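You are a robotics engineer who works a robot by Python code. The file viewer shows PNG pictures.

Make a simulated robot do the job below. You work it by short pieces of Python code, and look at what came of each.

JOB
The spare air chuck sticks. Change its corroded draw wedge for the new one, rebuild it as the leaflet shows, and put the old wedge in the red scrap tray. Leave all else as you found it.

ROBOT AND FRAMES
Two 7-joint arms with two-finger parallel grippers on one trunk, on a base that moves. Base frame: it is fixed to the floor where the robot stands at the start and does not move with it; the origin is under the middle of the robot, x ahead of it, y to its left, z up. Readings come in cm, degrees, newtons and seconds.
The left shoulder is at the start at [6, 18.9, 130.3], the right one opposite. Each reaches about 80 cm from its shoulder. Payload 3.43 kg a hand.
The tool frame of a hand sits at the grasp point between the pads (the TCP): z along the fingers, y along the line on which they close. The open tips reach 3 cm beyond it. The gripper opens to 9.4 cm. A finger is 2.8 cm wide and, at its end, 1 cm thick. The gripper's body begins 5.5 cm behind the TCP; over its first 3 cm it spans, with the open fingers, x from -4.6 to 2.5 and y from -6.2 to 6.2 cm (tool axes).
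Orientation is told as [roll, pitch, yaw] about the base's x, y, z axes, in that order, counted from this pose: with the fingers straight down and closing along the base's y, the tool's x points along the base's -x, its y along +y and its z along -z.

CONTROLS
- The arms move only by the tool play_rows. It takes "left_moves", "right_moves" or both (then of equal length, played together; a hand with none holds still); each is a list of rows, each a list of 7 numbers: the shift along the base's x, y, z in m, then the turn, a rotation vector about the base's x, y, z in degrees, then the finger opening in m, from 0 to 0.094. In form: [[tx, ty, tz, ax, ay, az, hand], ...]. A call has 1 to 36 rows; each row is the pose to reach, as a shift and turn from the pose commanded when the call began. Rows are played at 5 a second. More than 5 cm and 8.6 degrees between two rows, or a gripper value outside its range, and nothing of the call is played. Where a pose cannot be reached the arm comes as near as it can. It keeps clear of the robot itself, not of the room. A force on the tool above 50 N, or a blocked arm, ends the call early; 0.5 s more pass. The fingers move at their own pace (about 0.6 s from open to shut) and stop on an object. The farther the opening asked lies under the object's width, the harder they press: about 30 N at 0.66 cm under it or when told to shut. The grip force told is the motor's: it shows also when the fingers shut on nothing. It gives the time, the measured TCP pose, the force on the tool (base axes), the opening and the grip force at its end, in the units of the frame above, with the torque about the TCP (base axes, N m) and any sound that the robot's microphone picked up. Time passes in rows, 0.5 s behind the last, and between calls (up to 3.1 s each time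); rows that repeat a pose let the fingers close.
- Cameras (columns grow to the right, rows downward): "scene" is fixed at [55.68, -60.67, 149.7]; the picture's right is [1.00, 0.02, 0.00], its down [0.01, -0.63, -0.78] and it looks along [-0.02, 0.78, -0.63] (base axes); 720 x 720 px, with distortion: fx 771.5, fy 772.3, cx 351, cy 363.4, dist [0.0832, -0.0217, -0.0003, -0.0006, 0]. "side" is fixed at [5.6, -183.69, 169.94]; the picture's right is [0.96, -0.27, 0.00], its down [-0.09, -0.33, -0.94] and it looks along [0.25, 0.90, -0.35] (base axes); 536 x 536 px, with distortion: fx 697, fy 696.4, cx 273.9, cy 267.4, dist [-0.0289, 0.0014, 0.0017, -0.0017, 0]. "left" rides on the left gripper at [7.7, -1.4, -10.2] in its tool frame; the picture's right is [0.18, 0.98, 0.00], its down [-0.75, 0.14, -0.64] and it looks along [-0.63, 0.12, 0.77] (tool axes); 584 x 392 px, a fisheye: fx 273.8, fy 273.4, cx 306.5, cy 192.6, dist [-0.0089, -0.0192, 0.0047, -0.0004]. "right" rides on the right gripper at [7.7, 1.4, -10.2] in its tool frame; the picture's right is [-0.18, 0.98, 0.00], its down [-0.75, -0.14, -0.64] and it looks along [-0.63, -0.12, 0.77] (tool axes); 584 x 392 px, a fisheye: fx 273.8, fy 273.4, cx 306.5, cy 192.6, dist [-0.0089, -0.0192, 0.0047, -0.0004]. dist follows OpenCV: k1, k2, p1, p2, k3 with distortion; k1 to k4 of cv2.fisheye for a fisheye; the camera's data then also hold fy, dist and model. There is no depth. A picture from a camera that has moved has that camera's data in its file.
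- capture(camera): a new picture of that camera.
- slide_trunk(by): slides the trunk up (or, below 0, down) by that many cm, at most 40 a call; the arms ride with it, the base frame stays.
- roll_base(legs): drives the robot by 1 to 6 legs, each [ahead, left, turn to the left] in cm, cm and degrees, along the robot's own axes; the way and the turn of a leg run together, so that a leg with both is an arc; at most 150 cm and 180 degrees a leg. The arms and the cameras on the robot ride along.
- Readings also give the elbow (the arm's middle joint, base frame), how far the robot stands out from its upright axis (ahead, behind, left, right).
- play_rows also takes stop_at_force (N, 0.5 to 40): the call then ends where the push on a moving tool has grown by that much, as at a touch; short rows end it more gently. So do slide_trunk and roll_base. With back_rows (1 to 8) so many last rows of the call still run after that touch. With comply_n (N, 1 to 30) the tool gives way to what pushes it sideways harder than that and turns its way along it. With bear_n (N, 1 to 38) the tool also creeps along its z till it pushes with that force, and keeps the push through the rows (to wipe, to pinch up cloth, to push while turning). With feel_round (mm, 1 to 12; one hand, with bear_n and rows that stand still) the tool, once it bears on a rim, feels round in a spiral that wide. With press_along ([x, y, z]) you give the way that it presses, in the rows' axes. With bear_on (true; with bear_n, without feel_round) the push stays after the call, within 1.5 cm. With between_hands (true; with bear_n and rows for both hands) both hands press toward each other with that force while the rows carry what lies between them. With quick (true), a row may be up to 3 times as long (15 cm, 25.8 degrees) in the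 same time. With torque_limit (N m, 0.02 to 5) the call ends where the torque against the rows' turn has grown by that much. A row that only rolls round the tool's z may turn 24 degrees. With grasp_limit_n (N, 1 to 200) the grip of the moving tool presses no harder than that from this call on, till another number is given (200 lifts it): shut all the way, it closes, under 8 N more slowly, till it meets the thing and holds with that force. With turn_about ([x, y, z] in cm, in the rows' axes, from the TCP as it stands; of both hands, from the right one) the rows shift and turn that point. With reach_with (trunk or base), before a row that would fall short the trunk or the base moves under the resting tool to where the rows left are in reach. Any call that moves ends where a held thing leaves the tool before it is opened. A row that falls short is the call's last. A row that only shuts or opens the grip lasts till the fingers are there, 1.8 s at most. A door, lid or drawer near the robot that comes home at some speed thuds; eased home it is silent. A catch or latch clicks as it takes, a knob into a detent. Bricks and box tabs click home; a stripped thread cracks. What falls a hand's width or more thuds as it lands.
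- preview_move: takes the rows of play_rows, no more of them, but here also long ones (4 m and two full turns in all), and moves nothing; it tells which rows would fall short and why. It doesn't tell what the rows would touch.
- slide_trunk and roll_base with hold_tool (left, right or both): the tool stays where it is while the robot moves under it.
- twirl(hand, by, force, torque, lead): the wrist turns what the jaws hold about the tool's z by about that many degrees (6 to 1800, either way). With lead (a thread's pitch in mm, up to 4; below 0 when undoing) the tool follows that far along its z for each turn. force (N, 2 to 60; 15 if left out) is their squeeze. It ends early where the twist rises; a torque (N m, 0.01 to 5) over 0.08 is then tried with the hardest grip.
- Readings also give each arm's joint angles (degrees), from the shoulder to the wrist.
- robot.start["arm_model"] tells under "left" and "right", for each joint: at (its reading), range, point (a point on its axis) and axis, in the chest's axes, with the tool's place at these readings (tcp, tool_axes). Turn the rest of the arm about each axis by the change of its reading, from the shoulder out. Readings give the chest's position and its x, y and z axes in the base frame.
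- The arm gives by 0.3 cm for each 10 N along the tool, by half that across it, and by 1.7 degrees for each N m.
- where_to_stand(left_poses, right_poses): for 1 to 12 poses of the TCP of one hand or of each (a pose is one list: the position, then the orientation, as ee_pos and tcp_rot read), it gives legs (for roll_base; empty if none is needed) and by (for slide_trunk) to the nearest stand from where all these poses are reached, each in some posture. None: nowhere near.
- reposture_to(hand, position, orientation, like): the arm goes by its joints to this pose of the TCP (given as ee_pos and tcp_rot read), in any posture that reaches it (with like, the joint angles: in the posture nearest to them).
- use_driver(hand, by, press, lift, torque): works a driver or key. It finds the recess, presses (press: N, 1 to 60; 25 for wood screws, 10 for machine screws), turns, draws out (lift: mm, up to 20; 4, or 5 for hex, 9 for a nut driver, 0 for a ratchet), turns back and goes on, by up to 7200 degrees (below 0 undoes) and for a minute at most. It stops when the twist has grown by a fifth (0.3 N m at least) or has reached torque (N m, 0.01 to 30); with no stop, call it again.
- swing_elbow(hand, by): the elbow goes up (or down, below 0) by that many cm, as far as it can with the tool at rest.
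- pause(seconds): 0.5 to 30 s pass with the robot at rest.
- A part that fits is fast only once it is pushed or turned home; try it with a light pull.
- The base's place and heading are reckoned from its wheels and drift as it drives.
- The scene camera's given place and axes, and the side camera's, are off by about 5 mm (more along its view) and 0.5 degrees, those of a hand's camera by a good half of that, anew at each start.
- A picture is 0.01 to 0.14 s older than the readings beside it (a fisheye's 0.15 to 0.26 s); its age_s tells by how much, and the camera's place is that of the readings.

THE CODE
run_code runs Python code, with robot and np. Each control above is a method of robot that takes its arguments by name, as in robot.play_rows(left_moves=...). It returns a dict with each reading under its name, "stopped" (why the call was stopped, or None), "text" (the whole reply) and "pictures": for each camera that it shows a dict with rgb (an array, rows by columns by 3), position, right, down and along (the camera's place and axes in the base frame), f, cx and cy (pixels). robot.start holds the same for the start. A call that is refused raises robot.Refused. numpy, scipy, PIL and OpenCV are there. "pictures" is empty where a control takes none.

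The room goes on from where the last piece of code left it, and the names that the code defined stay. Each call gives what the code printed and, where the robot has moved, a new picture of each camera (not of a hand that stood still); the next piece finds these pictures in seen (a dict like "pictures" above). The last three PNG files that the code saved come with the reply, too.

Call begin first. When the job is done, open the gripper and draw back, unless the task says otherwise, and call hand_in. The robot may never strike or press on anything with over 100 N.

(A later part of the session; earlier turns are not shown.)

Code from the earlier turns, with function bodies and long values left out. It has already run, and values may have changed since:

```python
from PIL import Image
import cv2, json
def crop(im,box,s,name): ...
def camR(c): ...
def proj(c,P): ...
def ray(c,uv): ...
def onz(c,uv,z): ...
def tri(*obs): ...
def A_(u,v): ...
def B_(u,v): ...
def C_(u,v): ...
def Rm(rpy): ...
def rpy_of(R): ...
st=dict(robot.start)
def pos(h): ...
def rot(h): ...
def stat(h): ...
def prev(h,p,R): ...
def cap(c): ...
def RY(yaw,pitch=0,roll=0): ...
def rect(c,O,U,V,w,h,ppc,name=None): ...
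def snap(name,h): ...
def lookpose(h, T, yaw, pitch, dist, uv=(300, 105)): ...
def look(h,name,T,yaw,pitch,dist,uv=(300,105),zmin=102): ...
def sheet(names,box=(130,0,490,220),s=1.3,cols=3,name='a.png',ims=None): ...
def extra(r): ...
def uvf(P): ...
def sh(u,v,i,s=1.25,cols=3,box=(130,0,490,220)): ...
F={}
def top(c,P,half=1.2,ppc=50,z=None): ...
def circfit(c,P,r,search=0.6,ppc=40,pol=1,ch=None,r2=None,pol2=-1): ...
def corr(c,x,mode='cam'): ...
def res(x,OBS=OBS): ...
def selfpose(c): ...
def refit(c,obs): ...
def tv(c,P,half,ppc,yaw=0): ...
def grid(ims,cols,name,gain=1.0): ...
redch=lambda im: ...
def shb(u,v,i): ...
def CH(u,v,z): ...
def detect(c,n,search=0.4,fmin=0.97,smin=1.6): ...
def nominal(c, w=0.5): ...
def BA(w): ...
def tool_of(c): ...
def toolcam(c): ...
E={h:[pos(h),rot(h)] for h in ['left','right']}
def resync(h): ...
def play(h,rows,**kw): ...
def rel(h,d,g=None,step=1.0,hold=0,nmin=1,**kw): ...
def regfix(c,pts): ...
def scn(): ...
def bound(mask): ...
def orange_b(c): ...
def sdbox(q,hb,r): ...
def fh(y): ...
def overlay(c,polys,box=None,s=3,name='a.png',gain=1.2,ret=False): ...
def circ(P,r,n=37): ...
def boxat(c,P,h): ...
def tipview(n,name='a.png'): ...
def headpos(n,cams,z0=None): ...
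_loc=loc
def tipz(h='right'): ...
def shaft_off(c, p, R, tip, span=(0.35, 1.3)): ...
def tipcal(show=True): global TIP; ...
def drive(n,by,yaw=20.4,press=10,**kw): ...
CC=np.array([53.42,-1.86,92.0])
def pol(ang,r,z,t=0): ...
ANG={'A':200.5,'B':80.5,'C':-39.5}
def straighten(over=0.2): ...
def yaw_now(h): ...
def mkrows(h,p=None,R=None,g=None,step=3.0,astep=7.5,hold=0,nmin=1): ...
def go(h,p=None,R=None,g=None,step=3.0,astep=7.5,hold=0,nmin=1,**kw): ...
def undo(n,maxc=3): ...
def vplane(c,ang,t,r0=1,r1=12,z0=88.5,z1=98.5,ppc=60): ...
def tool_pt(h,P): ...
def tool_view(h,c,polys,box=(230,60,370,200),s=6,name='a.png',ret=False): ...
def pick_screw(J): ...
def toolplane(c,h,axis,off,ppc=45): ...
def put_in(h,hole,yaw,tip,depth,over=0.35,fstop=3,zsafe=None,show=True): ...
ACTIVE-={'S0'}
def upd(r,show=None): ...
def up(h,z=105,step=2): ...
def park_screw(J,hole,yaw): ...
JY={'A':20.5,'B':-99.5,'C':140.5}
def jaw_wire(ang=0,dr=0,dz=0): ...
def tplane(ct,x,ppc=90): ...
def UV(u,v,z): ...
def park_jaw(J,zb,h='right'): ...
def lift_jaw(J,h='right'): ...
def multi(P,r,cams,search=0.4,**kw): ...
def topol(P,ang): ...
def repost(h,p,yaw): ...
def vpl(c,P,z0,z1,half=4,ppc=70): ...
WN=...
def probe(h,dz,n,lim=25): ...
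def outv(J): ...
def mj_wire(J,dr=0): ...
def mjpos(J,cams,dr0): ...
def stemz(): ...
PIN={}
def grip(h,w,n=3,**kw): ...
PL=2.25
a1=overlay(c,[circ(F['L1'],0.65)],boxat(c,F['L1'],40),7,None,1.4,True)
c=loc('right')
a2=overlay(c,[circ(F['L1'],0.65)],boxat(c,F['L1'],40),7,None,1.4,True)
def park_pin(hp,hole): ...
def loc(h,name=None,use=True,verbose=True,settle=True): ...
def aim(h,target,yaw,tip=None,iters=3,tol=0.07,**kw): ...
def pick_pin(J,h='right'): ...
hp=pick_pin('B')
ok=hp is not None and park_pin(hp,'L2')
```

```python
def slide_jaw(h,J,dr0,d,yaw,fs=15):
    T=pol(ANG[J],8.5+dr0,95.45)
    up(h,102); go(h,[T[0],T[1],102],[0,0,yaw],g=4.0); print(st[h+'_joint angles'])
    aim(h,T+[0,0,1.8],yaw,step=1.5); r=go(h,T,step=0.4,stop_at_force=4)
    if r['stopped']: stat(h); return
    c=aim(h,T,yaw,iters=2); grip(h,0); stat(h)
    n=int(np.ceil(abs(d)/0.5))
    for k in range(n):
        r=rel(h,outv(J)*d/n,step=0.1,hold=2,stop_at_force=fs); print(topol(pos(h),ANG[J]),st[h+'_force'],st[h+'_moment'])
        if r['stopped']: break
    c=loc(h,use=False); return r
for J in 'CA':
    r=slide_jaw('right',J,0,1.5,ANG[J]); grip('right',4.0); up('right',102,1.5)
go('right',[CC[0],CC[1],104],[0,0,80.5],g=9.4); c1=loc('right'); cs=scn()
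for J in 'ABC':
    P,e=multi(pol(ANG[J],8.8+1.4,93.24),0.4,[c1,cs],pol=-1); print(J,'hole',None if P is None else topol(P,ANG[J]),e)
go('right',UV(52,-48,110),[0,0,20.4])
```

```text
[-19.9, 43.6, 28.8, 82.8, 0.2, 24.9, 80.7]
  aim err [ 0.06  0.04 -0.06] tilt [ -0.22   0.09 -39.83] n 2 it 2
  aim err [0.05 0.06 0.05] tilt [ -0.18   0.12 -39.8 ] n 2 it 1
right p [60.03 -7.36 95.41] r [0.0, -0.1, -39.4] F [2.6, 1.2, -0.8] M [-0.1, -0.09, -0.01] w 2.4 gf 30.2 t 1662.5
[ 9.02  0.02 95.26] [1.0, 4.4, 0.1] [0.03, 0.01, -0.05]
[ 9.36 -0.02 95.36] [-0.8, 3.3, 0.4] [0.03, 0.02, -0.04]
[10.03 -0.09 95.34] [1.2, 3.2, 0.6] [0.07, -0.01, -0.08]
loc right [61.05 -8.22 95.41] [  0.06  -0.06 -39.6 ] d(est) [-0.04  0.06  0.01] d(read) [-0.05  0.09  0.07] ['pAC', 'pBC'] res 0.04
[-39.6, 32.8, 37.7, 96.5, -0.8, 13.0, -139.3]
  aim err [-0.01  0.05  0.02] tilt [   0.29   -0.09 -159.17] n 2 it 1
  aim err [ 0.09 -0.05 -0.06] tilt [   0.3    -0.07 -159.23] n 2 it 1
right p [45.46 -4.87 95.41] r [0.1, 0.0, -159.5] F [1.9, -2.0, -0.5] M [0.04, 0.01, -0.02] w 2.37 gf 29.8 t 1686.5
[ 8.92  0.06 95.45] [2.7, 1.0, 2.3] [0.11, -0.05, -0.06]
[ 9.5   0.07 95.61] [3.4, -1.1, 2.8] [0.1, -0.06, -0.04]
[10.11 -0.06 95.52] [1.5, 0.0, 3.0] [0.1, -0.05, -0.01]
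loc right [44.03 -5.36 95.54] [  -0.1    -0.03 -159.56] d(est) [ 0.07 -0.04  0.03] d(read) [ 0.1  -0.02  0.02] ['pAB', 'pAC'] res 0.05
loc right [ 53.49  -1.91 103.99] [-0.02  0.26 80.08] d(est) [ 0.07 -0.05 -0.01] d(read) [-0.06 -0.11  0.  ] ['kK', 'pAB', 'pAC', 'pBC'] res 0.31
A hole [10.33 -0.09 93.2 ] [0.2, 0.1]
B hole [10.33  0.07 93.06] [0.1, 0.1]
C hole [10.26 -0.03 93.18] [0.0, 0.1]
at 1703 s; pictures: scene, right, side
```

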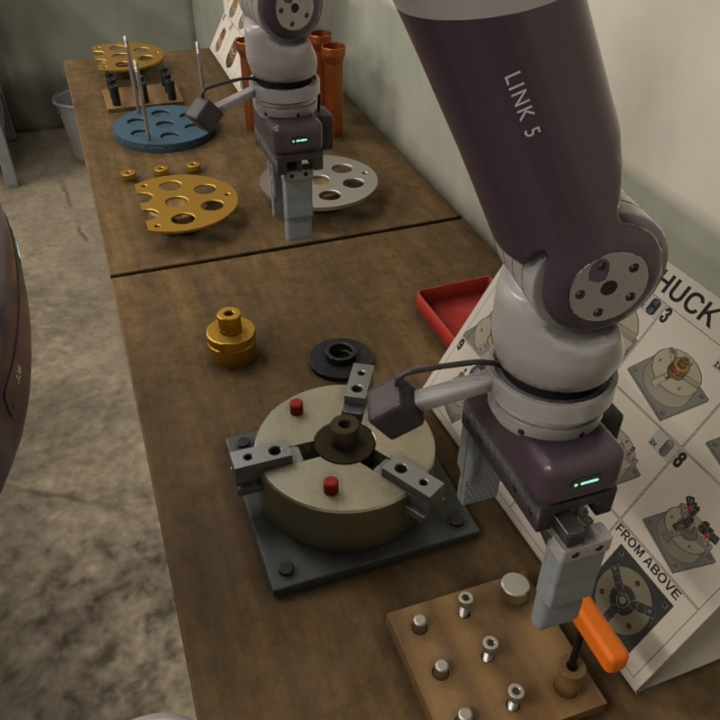

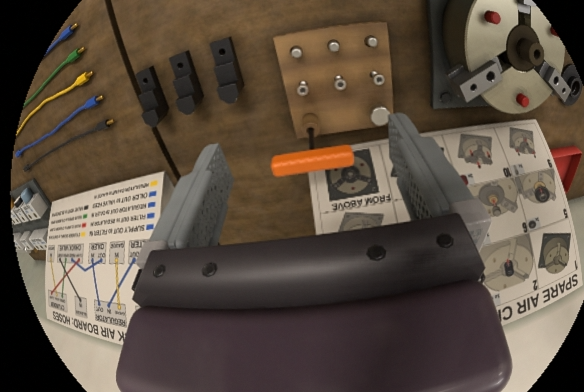

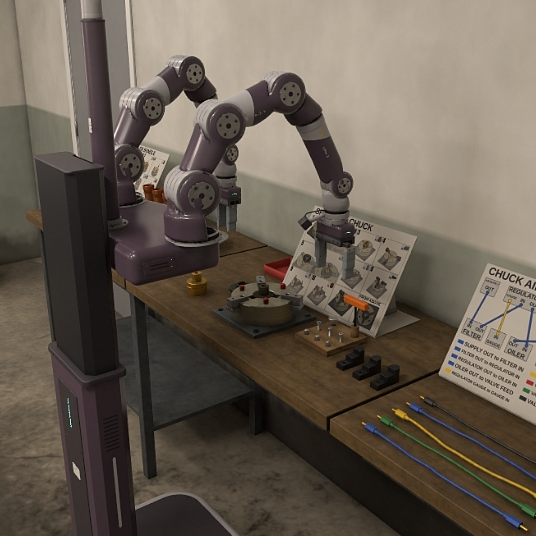

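```python
go('left',UV(62,2,106),[0,-15,24],g=9.4); c=loc('left','tray'); print(st['left_joint angles']); cs=scn()
def tvg(c,u0,v0,z,half=12,ppc=28):
    im=tv(c,UV(u0,v0,z),half,ppc,20.4); im=(255*(im/255.)**(1/1.3)).astype(np.uint8)
    for i in range(0,2*half+1,2):
        cv2.putText(im,str(u0-half+i),(i*ppc,12),0,0.4,(0,255,0),1); cv2.putText(im,str(v0+half-i),(2,i*ppc+4),0,0.4,(0,255,0),1)
        for j in range(0,2*half+1,2): cv2.circle(im,(i*ppc,j*ppc),1,(0,255,0),-1)
    return im
grid([tvg(c,74,0,88),tvg(cs,74,0,88)],2,'a.png')
for pit in [-15,-25,-35]: print(pit); prev('left',UV(75,0,93.3),[0,pit,25])
```

```text
loc left [ 57.46  23.6  105.81] [  0.29 -15.11  24.27] d(est) [ 0.05  0.12 -0.19] d(read) [-0.02  0.03  0.04] [] 
[8.0, 45.7, 16.6, 90.0, 4.5, 12.4, -9.0]
-15
every row is in reach
-25
every row is in reach
-35
every row is in reach
at 1705 s; pictures: scene, left, side, a.png
```

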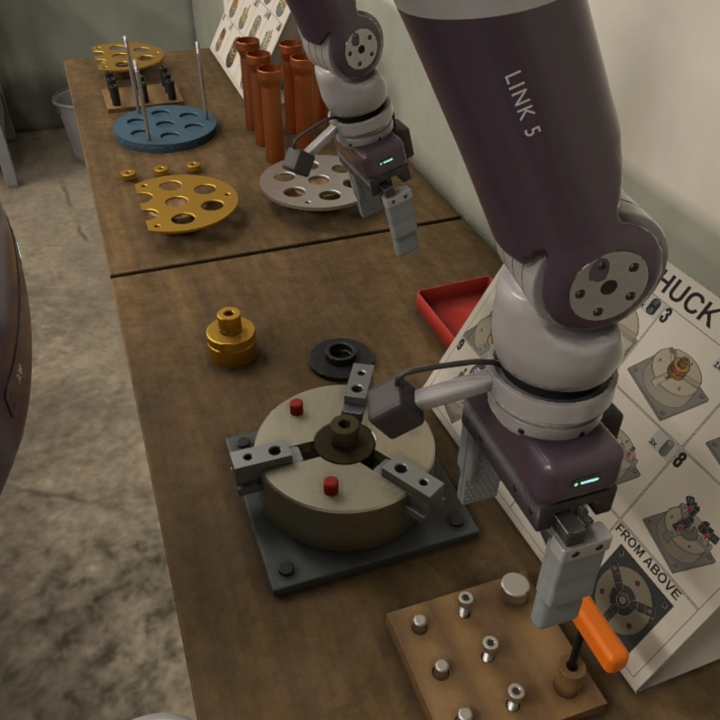

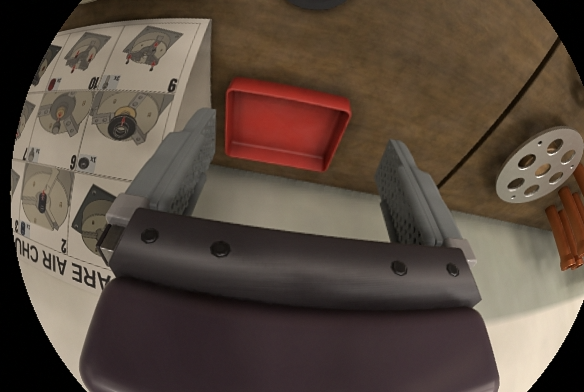

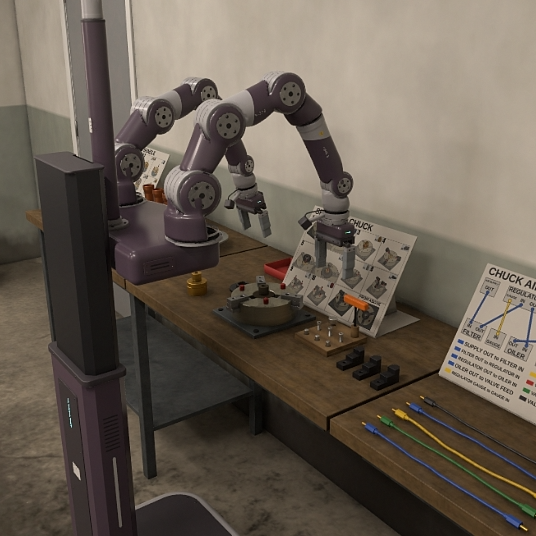

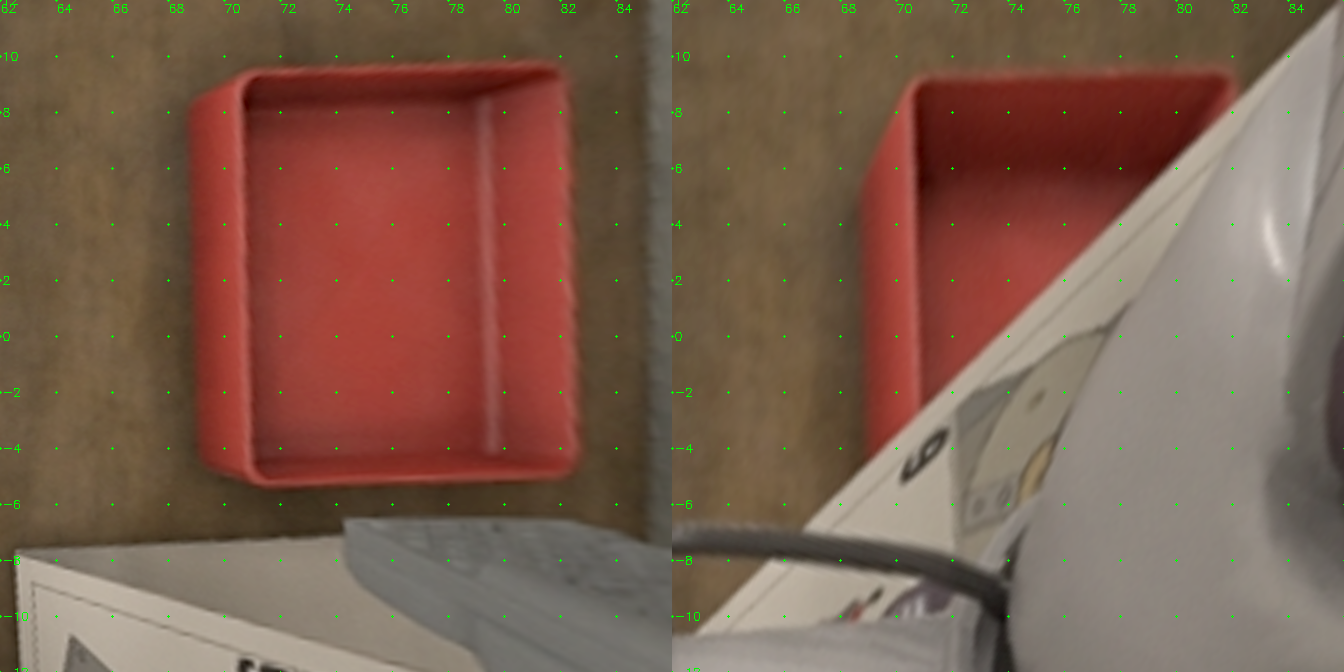

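```python
prev('left',UV(75.1,2.5,93.6),[0,-20,27])
OY=-3.0
def fw(yaw): return np.array([np.cos(np.radians(yaw)),np.sin(np.radians(yaw)),0])
T=np.array([CC[0],CC[1],95.7])-0.68*fw(OY)
go('left',UV(52,-5,106),[0,0,15],g=4.6)
go('left',T+[0,0,7],[0,0,OY]); go('left',T+[0,0,6],[0,-20,OY]); c=loc('left'); print(st['left_joint angles'])
go('left',T+[0,0,1.8],[0,-20,OY],step=1.5); c=loc('left')
r=go('left',T,[0,-20,OY],step=0.4,stop_at_force=4); c=loc('left'); go('left',T,[0,-20,OY]); c=loc('left'); print(st['left_joint angles'])
overlay(c,[circ([CC[0],CC[1],94.63],1.5),circ([CC[0],CC[1],92.05],3.15)],(200,40,420,240),4,'a.png',1.6)
```

```text
every row is in reach
loc left [ 52.78  -1.84 101.58] [ -0.06 -19.76  -3.14] d(est) [ 0.04 -0.02 -0.12] d(read) [-0.07  0.1  -0.16] ['pAB', 'pAC', 'pBC'] res 0.05
[-24.6, 37.1, 32.1, 107.5, 0.1, -16.6, 0.3]
loc left [52.75 -1.66 97.6 ] [  0.04 -20.22  -3.14] d(est) [0.01 0.17 0.1 ] d(read) [0.02 0.04 0.  ] ['pAB', 'pAC'] res 0.08
loc left [52.62 -1.82 95.63] [ -0.06 -20.03  -2.8 ] d(est) [-0.12  0.01 -0.07] d(read) [-0.04  0.17 -0.  ] ['pAB', 'pAC'] res 0.03
loc left [52.64 -1.83 95.65] [ -0.07 -20.02  -2.83] d(est) [-0.1  -0.01 -0.05] d(read) [-0.04 -0.03 -0.06] ['pAB', 'pAC'] res 0.05
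[-24.8, 47.5, 34.6, 99.8, 0.8, -22.1, 0.1]
at 1714 s; pictures: scene, left, side, a.png
```

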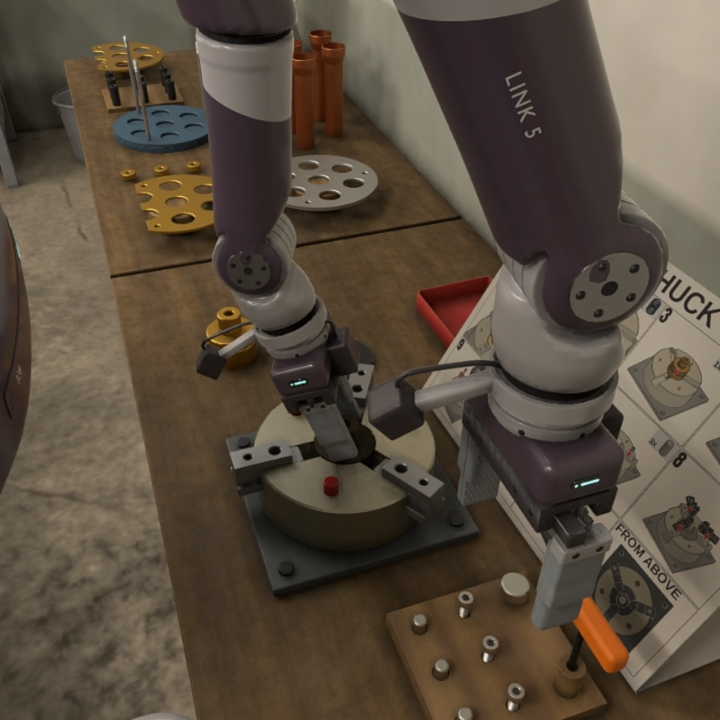

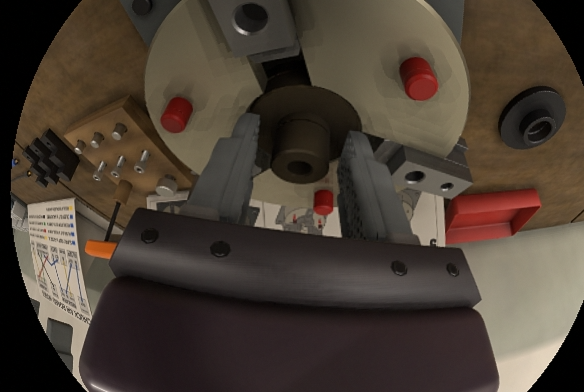

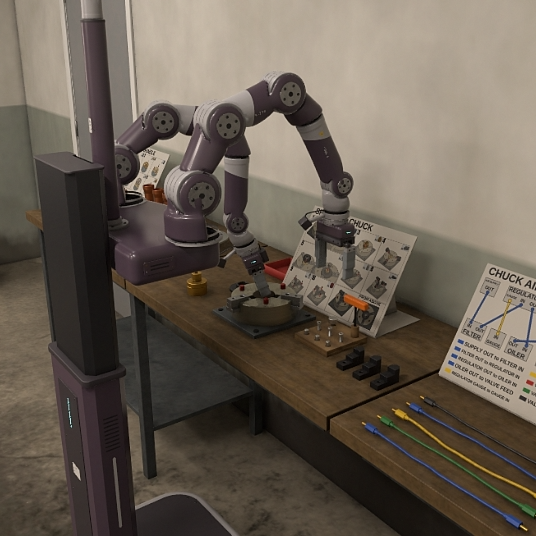

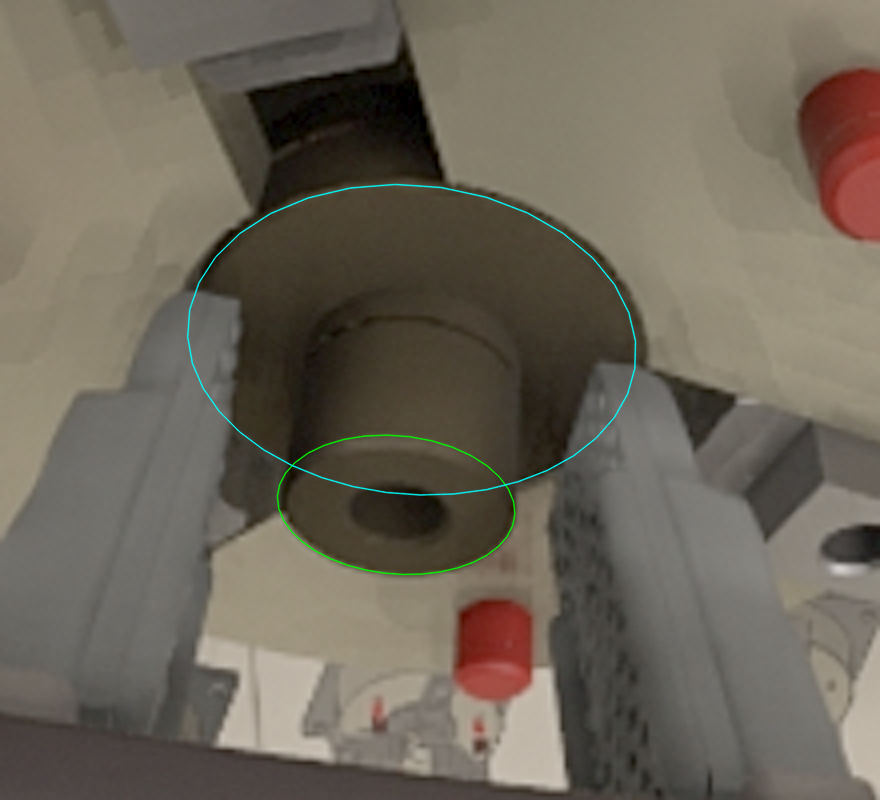

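```python
grip('left',0); stat('left'); c=loc('left','owg'); OWG=c['p'].copy()
for k in range(4):
    r=rel('left',[0,0,1.2],step=0.2,hold=1,stop_at_force=22); print(pos('left'),st['left_force'],st['left_moment'],st['left_grip_width'])
    if r['stopped']: break
if not r['stopped']:
    rel('left',[0,0,4],step=0.6); c=loc('left',use=False); print(st['left_mean force'])
cs=scn(); overlay(cs,[],boxat(cs,CC+[0,0,4],90),5,'a.png',1.6)
```

```text
left p [52.7  -1.77 95.73] r [-0.2, -19.9, -2.8] F [-1.4, 0.9, -0.1] M [-0.01, -0.02, -0.02] w 2.96 gf 29.8 t 1715.5
loc left [52.67 -1.81 95.68] [ -0.22 -19.88  -2.8 ] d(est) [0.02 0.02 0.03] d(read) [-0.04 -0.04 -0.05] ['pAB', 'pAC'] res 0.05
[52.84 -1.77 96.64] [-2.3, -1.0, -10.4] [0.01, 0.26, -0.03] 2.96
[52.97 -1.72 97.86] [-2.1, -0.8, -10.5] [-0.01, 0.23, -0.04] 2.96
[52.8  -1.78 98.96] [-2.2, 0.4, -10.1] [0.01, 0.2, 0.02] 2.96
[ 52.87  -1.86 100.58] [0.2, -0.8, -10.4] [0.02, 0.04, -0.01] 2.96
loc left [ 52.73  -1.85 104.54] [ -0.13 -19.88  -2.87] d(est) [ 0.06 -0.04  0.07] d(read) [-0.   -0.06 -0.03] ['hS0', 'pAB', 'pAC'] res 0.09
[-0.1, -0.31, -9.65]
at 1726 s; pictures: scene, left, side, a.png
```

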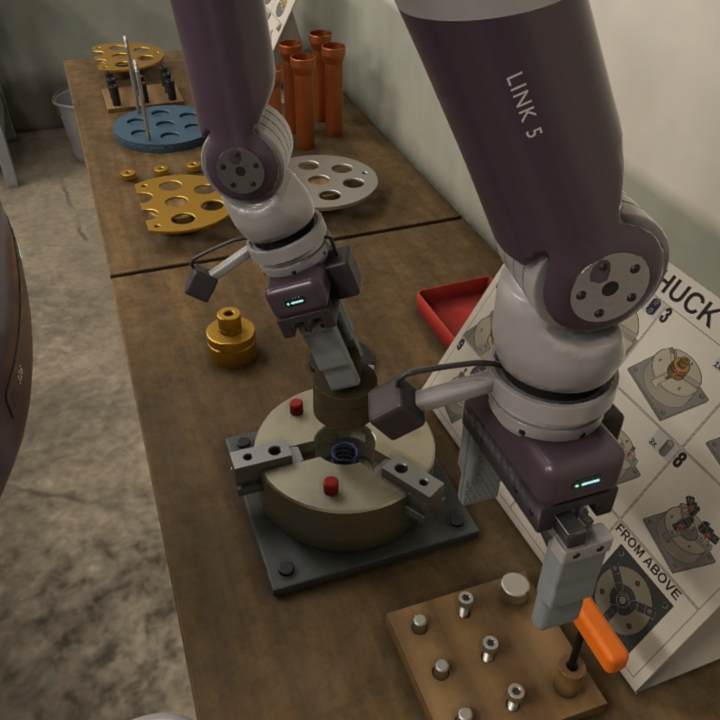

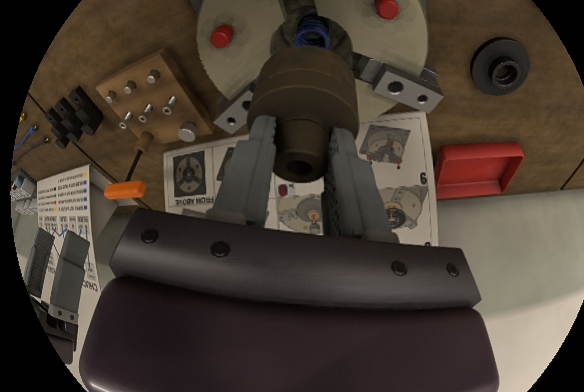

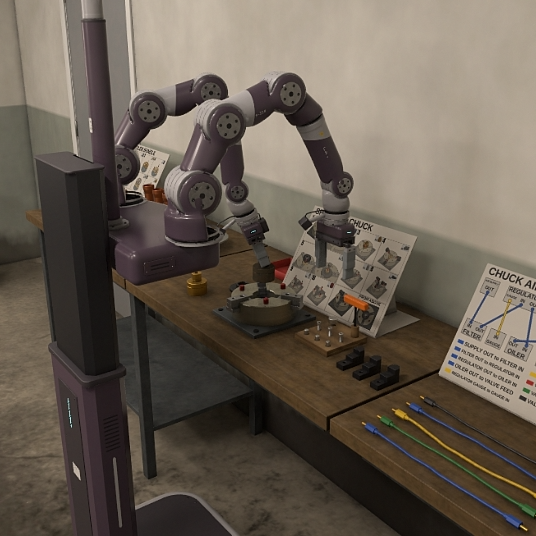

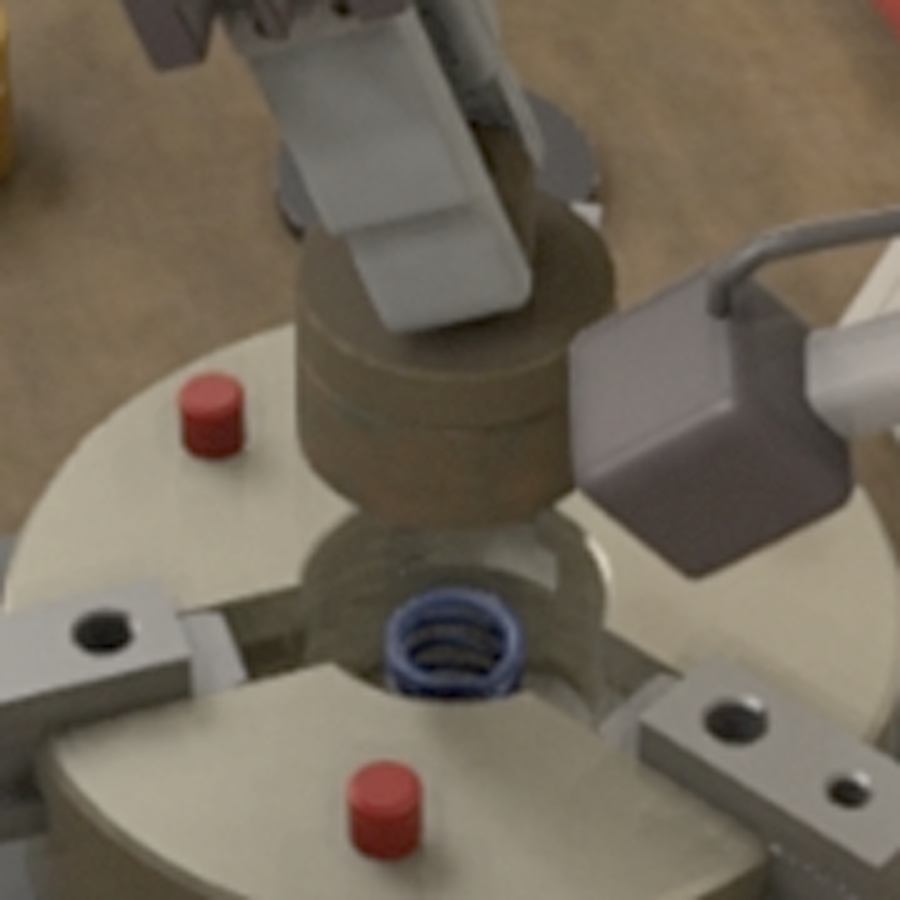

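```python
def plane_yaw(h,p):
    sh_=np.array(st['chest position'])[:2]+np.array(st['chest axes'][0])[:2]*5.8+np.array(st['chest axes'][1])[:2]*(18.9 if h=='left' else -18.9)
    d=np.array(p)[:2]-sh_; return float(np.degrees(np.arctan2(d[1],d[0])))
for p_ in [UV(49,-9,104.5),UV(50,2.5,104),UV(62,2.5,102),UV(75.2,2.5,100)]:
    r=go('left',p_,[0,-20,plane_yaw('left',p_)],step=1.3,astep=3); print(st['left_joint angles'],st['left_grip_width'],st['left_force'])
    if r['stopped'] or 'out of reach' in r['text']: break
else:
    c=loc('left')
    r=go('left',UV(75.2,2.5,94.6),step=0.8,stop_at_force=6)
    if not r['stopped']: r=rel('left',[0,0,-2.5],step=0.15,stop_at_force=9)
    stat('left')
```

```text
[-7.8, 28.3, 34.4, 115.1, 0.0, -18.0, 0.0] 2.96 [-0.5, 0.8, -10.7]
[10.7, 30.4, 33.9, 111.6, 0.3, -15.9, -0.1] 2.96 [0.1, -0.1, -10.8]
[7.9, 49.0, 20.3, 90.0, 8.5, 0.4, -8.2] 2.96 [-0.3, 0.4, -10.7]
[5.9, 78.0, 2.1, 52.8, -0.8, 26.6, 1.0] 2.96 [-0.2, 0.1, -10.7]
loc left [ 69.78  28.48 100.08] [  0.19 -20.02  26.74] d(est) [ 0.17 -0.08  0.08] d(read) [-0.07  0.05 -0.02] [] 
  STOP: stopped in row 14 (left hand): t
left p [69.64 28.58 93.09] r [0.3, -20.3, 26.7] F [-1.0, 0.5, -8.1] M [0.01, -0.09, -0.02] w 2.96 gf 30.0 t 1742.6
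at 1743 s; pictures: scene, left, side
```

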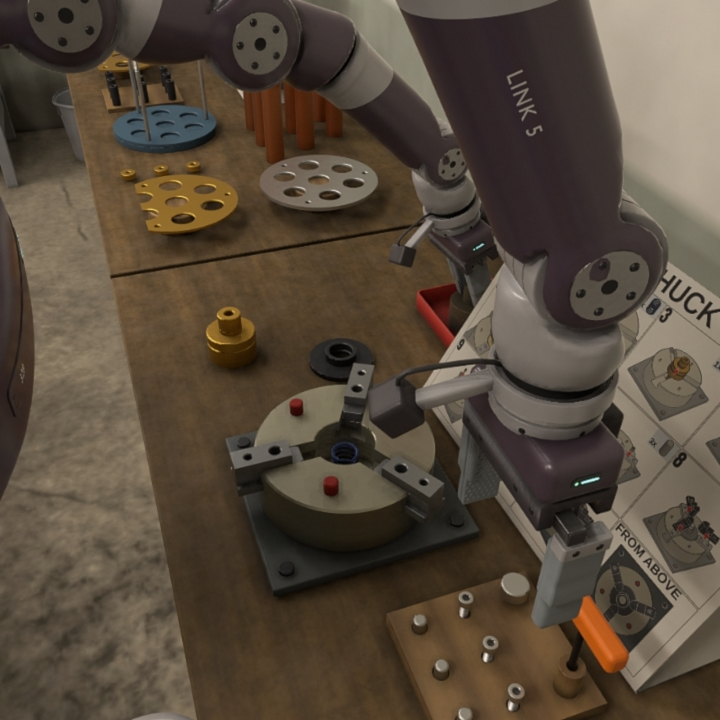

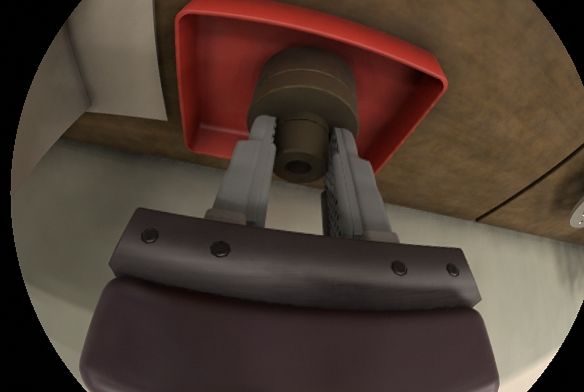

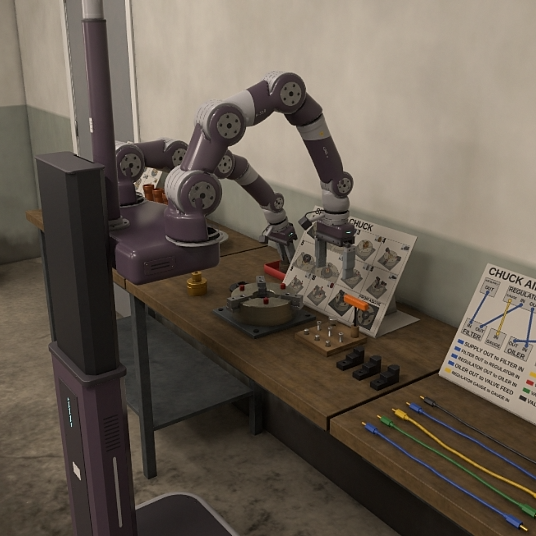

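```python
rel('left',[0,0,-0.22],hold=1); stat('left'); grip('left',4.8); resync('left')
p_=E['left'][0]+[0,0,7]-fw(26.7)*2.0; go('left',p_,step=1.5); c=loc('left','trayd')
a0=overlay(c,[],(160,0,460,220),2.5,None,1.3,True)
go('left',UV(60,2.5,106),[0,0,28]); print(st['left_joint angles'])
go('left',UV(52,-8,106),[0,0,20.4],g=9.4)
SP=[]
for p_,yaw in [(CC+fw(20.4)*5+[0,0,8.5],20.4),(CC+fw(-70)*5+[0,0,8.5],-70)]:
    go('left',p_,[0,0,yaw]); SP.append(loc('left'))
SP.append(scn())
bl=lambda im: im[...,2]*2-im[...,0]*2
for z in [90.2,90.6,91.0]:
    print(z,[np.round(circfit(c,[CC[0],CC[1],z],1.42,search=0.7,ch=bl)[0][:2]-CC[:2],2).tolist() for c in SP])
grid([overlay(c,[circ([CC[0],CC[1],92.1],3.25),circ([CC[0],CC[1],90.7],1.42)],boxat(c,[CC[0],CC[1],90.5],60),4,None,1.7,True) for c in SP],3,'a.png'); Image.fromarray(a0).save('b.png')
```

```text
left p [69.61 28.55 93.08] r [0.2, -20.7, 26.7] F [-1.0, -0.6, -2.6] M [-0.01, -0.08, 0.03] w 2.96 gf 30.2 t 1743.2
loc left [67.8  27.63 99.82] [  0.11 -20.26  26.78] d(est) [ 0.11  0.02 -0.42] d(read) [-0.04  0.03 -0.03] [] 
[8.6, 50.3, 12.5, 82.9, 0.1, 33.9, -1.3]
loc left [ 58.39  -0.16 100.53] [ 0.33  0.17 20.52] d(est) [ 0.28 -0.04  0.03] d(read) [ 0.01  0.12 -0.07] ['hS0', 'hS1', 'hS2', 'kK', 'pAB', 'pBC'] res 0.07
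loc left [ 54.92  -6.52 100.33] [ -0.17   0.07 -70.1 ] d(est) [-0.21  0.04 -0.17] d(read) [-0.06  0.08 -0.07] ['hS0', 'kK', 'pAC', 'pBC'] res 0.13
90.2 [[0.04, 0.02], [0.05, -0.05], [0.0, 0.38]]
90.6 [[0.01, -0.02], [0.01, -0.01], [0.02, -0.02]]
91.0 [[-0.02, -0.06], [-0.04, 0.02], [0.02, -0.4]]
at 1757 s; pictures: scene, left, side, a.png, b.png
```

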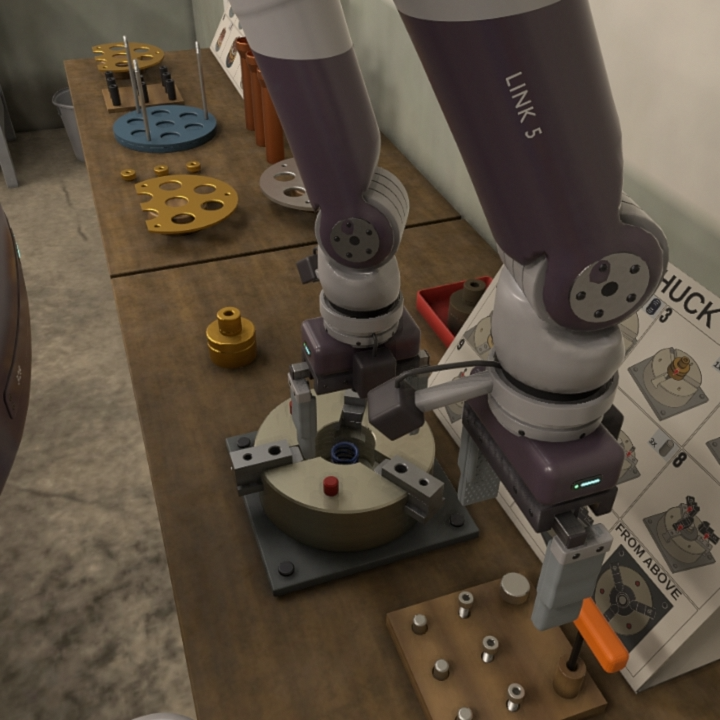

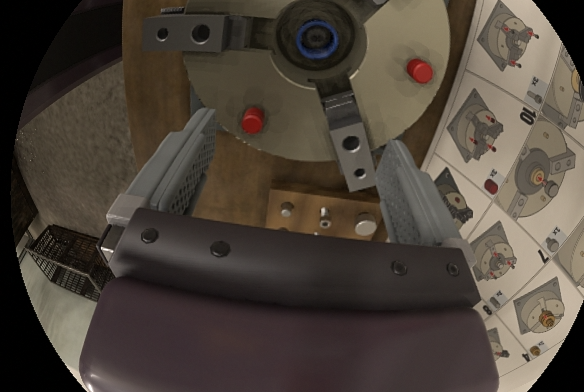

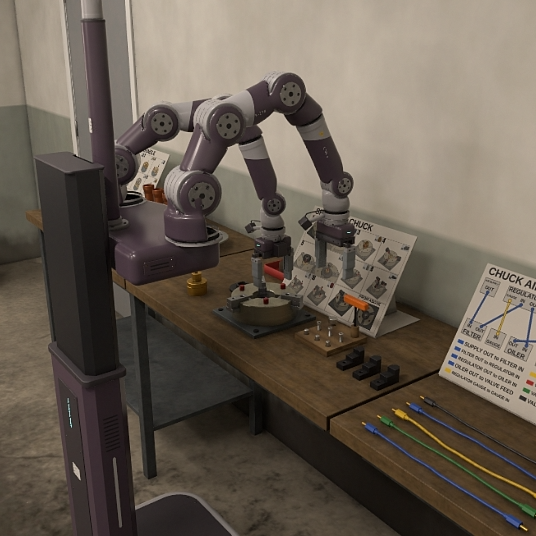

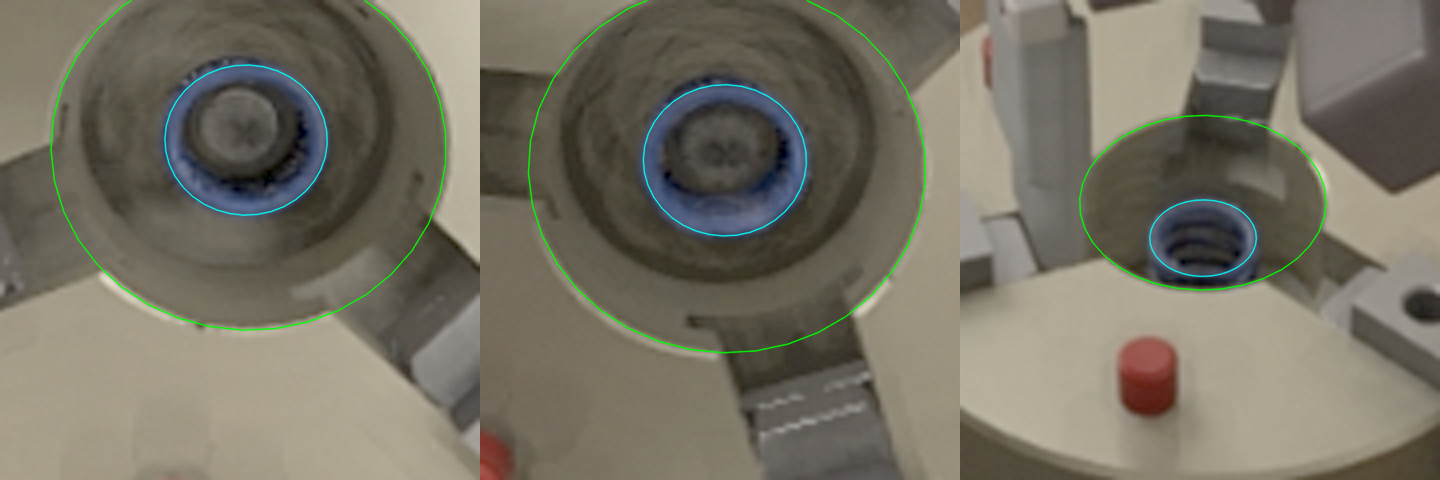

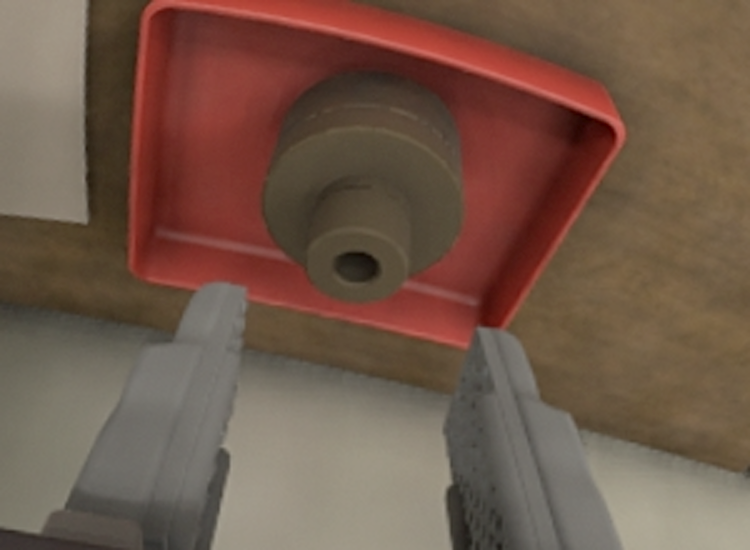

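```python
up('left',105); go('left',UV(50,-5,105),[0,0,20.4])
NY=30.0
go('left',[WN[0],WN[1],100],[0,0,NY],g=4.8); c=loc('left'); print(st['left_joint angles'])
Q,s,f=circfit(c,[WN[0],WN[1],91.7],0.64,search=0.5,pol=-1); print(Q,f)
Q2,s,f=circfit(scn(),[WN[0],WN[1],91.7],0.64,search=0.5,pol=-1); print(Q2,f)
T=np.array([Q[0],Q[1],92.8]); go('left',T+[0,0,2],[0,0,NY],step=1.5); c=loc('left'); print(st['left_joint angles'])
Q,s,f=circfit(c,[Q[0],Q[1],91.7],0.64,search=0.4,pol=-1); print(Q,f,(Q-c['p'])@c['Rt'])
E['left'][0]=c['p'].copy(); T=np.array([Q[0],Q[1],92.8]); r=go('left',T,[0,0,NY],step=0.4,stop_at_force=4); c=loc('left'); print(st['left_joint angles'])
def hole_in_tool(c,z,r=0.64,x0=0,pol=-1,search=0.4):
    ct=toolcam(c); Fl=np.diag([1,-1,-1.]); d=dict(ct); d['position']=Fl@ct['position']
    for k in('right','down','along'): d[k]=Fl@ct[k]
    Q,s,f=circfit(d,[x0,0,-z],r,search=search,pol=pol); return Fl@Q,f
print(hole_in_tool(c,c['p'][2]-91.7))
overlay(c,[circ([Q[0],Q[1],91.7],1.5),circ([Q[0],Q[1],89.1],3.17),circ([Q[0],Q[1],84.9],3.17)],(200,20,420,220),4,'a.png',1.2)
```

```text
loc left [ 37.73  21.71 100.16] [-0.17 -0.02 29.92] d(est) [0.02 0.06 0.16] d(read) [ 0.02 -0.07 -0.01] [] 
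[22.2, 37.1, 32.9, 106.3, 2.7, 3.6, -16.1]
[37.6  21.72 91.7 ] 1.0
[37.67 21.8  91.7 ] 1.0
loc left [37.65 21.67 94.83] [ 0.21  0.02 30.3 ] d(est) [ 0.05 -0.05  0.03] d(read) [-0.01 -0.03  0.03] [] 
[22.0, 48.6, 31.4, 101.8, 6.2, -1.9, -18.9]
[37.63 21.72 91.7 ] 1.0 [-0.01  0.04  3.13]
loc left [37.41 21.79 92.79] [-0.04 -0.2  29.8 ] d(est) [-0.22  0.07 -0.01] d(read) [-0.06 -0.02  0.03] [] 
[22.5, 51.4, 33.5, 97.9, -1.0, -3.2, -12.8]
(array([-0.11, -0.07,  1.09]), np.float64(1.0))
at 1767 s; pictures: scene, left, side, a.png
```

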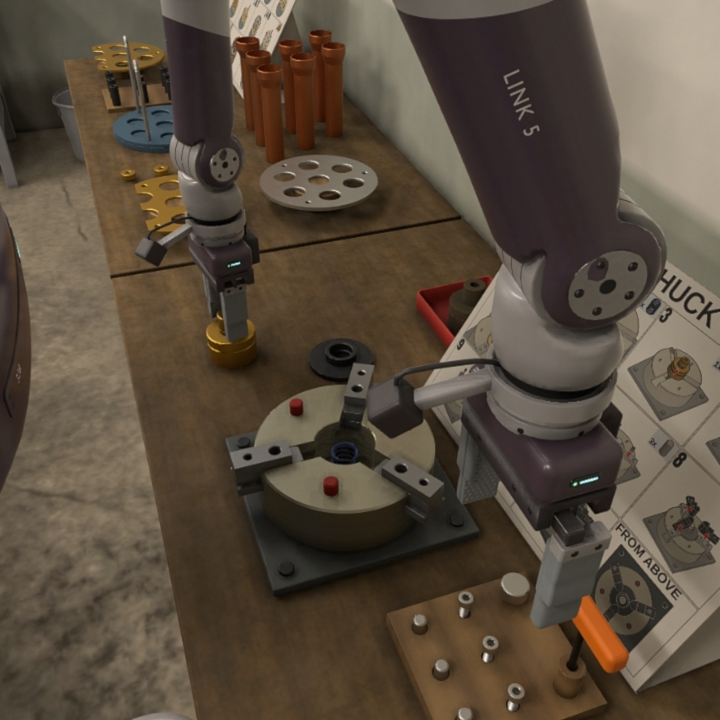

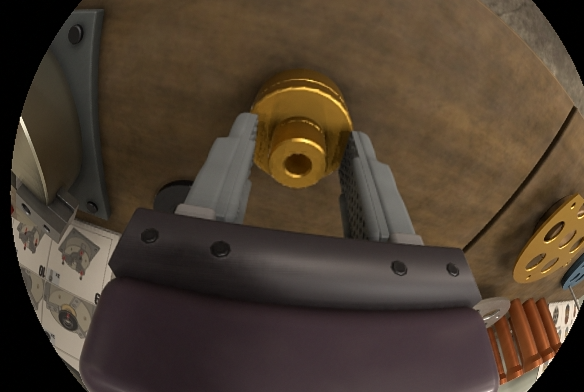

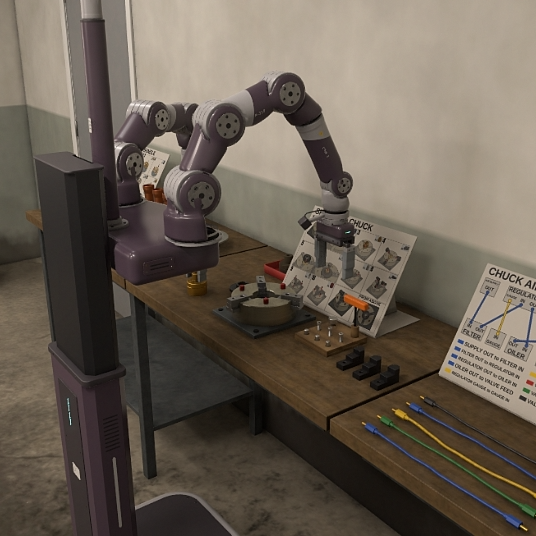

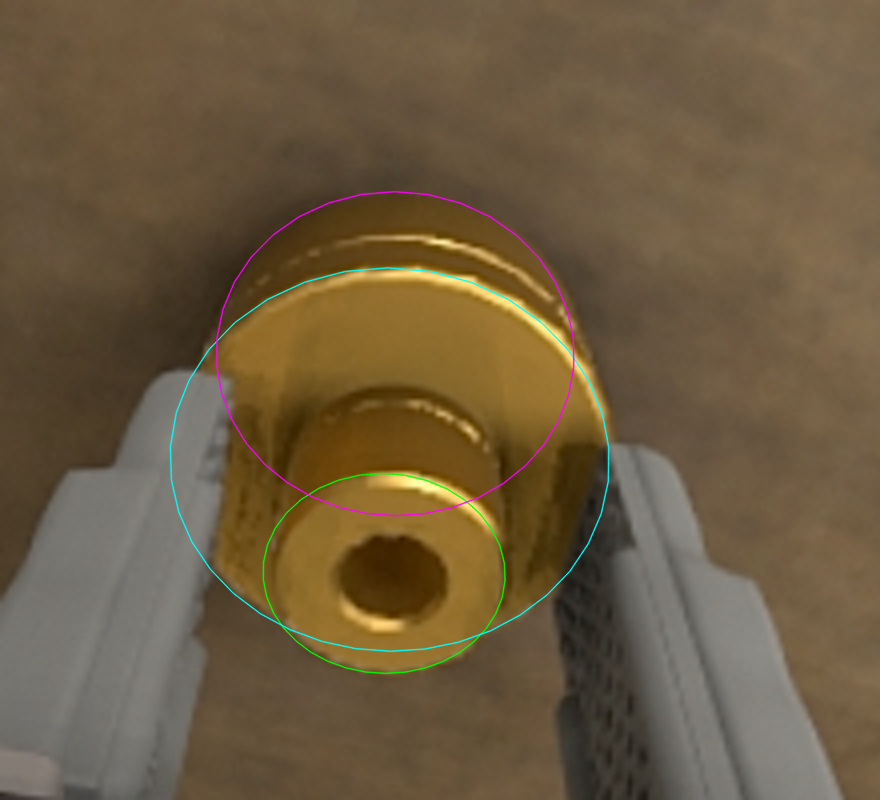

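```python
grip('left',0); stat('left'); c=loc('left'); hz=c['p'][2]-91.7; print(hole_in_tool(c,hz),rpy_of(c['Rt'])); RW=c['Rt'].copy()
axis_t=np.array([0,0,-1.])@RW
r=rel('left',[0,0,2],step=0.25,stop_at_force=22); stat('left')
go('left',[E['left'][0][0],E['left'][0][1],104],step=1.0); c=loc('left'); Ht,f=hole_in_tool(c,hz); print(Ht,f,st['left_mean force'],st['left_joint angles'])
WTIP=np.array([Ht[0],Ht[1],hz])+axis_t*6.8; print(WTIP)
go('left',UV(48,-6,104),[0,0,25],step=1.3); print(st['left_joint angles'])
go('left',[CC[0],CC[1],103.5],[0,0,20.4],step=1.3); print(st['left_joint angles'])
c=aim('left',[CC[0],CC[1],92.1+0.7],20.4,WTIP,step=0.7,tol=0.04,iters=4,stop_at_force=6); print(hole_in_tool(c,hz))
p,R=E['left']; cs=scn()
W=lambda: [circ([CC[0],CC[1],92.1],3.25),circ(p+R@WTIP,3.17),circ(p+R@(WTIP-axis_t*4.2),3.17)]
grid([overlay(k,W(),boxat(k,[CC[0],CC[1],94],70),5,None,1.3,True) for k in (c,cs)],2,'a.png')
```

```text
left p [37.36 21.67 92.84] r [0.0, -0.2, 29.8] F [-1.1, -0.3, 0.6] M [0.23, 0.06, 0.0] w 2.95 gf 30.7 t 1768.8
loc left [37.33 21.71 92.84] [-0.06 -0.06 29.81] d(est) [-0.16 -0.06  0.05] d(read) [-0.02  0.03 -0.  ] [] 
(array([-0.12,  0.01,  1.14]), np.float64(0.9583333333333334)) [-0.06 -0.06 29.81]
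left p [37.46 21.84 94.82] r [0.0, 0.0, 29.8] F [-0.4, 1.1, -10.5] M [-0.01, 0.03, 0.08] w 2.95 gf 29.9 t 1771.4
loc left [ 37.56  21.85 103.9 ] [-0.01 -0.1  29.87] d(est) [ 0.16  0.12 -0.1 ] d(read) [ 0.03  0.16 -0.04] ['pAB'] res 0.09
[-0.12  0.02  1.14] 1.0 [0.16, -0.18, -10.54] [22.6, 30.5, 30.9, 111.0, 0.3, 7.3, -14.2]
[-0.12  0.02  7.94]
[-2.9, 33.3, 28.4, 106.1, -0.5, 11.9, 7.5]
[-24.8, 39.8, 24.9, 96.1, 0.2, 18.9, 24.0]
  aim err [0.02 0.02 0.04] tilt [-0.15 -0.03 20.42] n 6 it 1
(array([-0.15, -0.06,  1.14]), np.float64(1.0))
at 1783 s; pictures: scene, left, side, a.png
```

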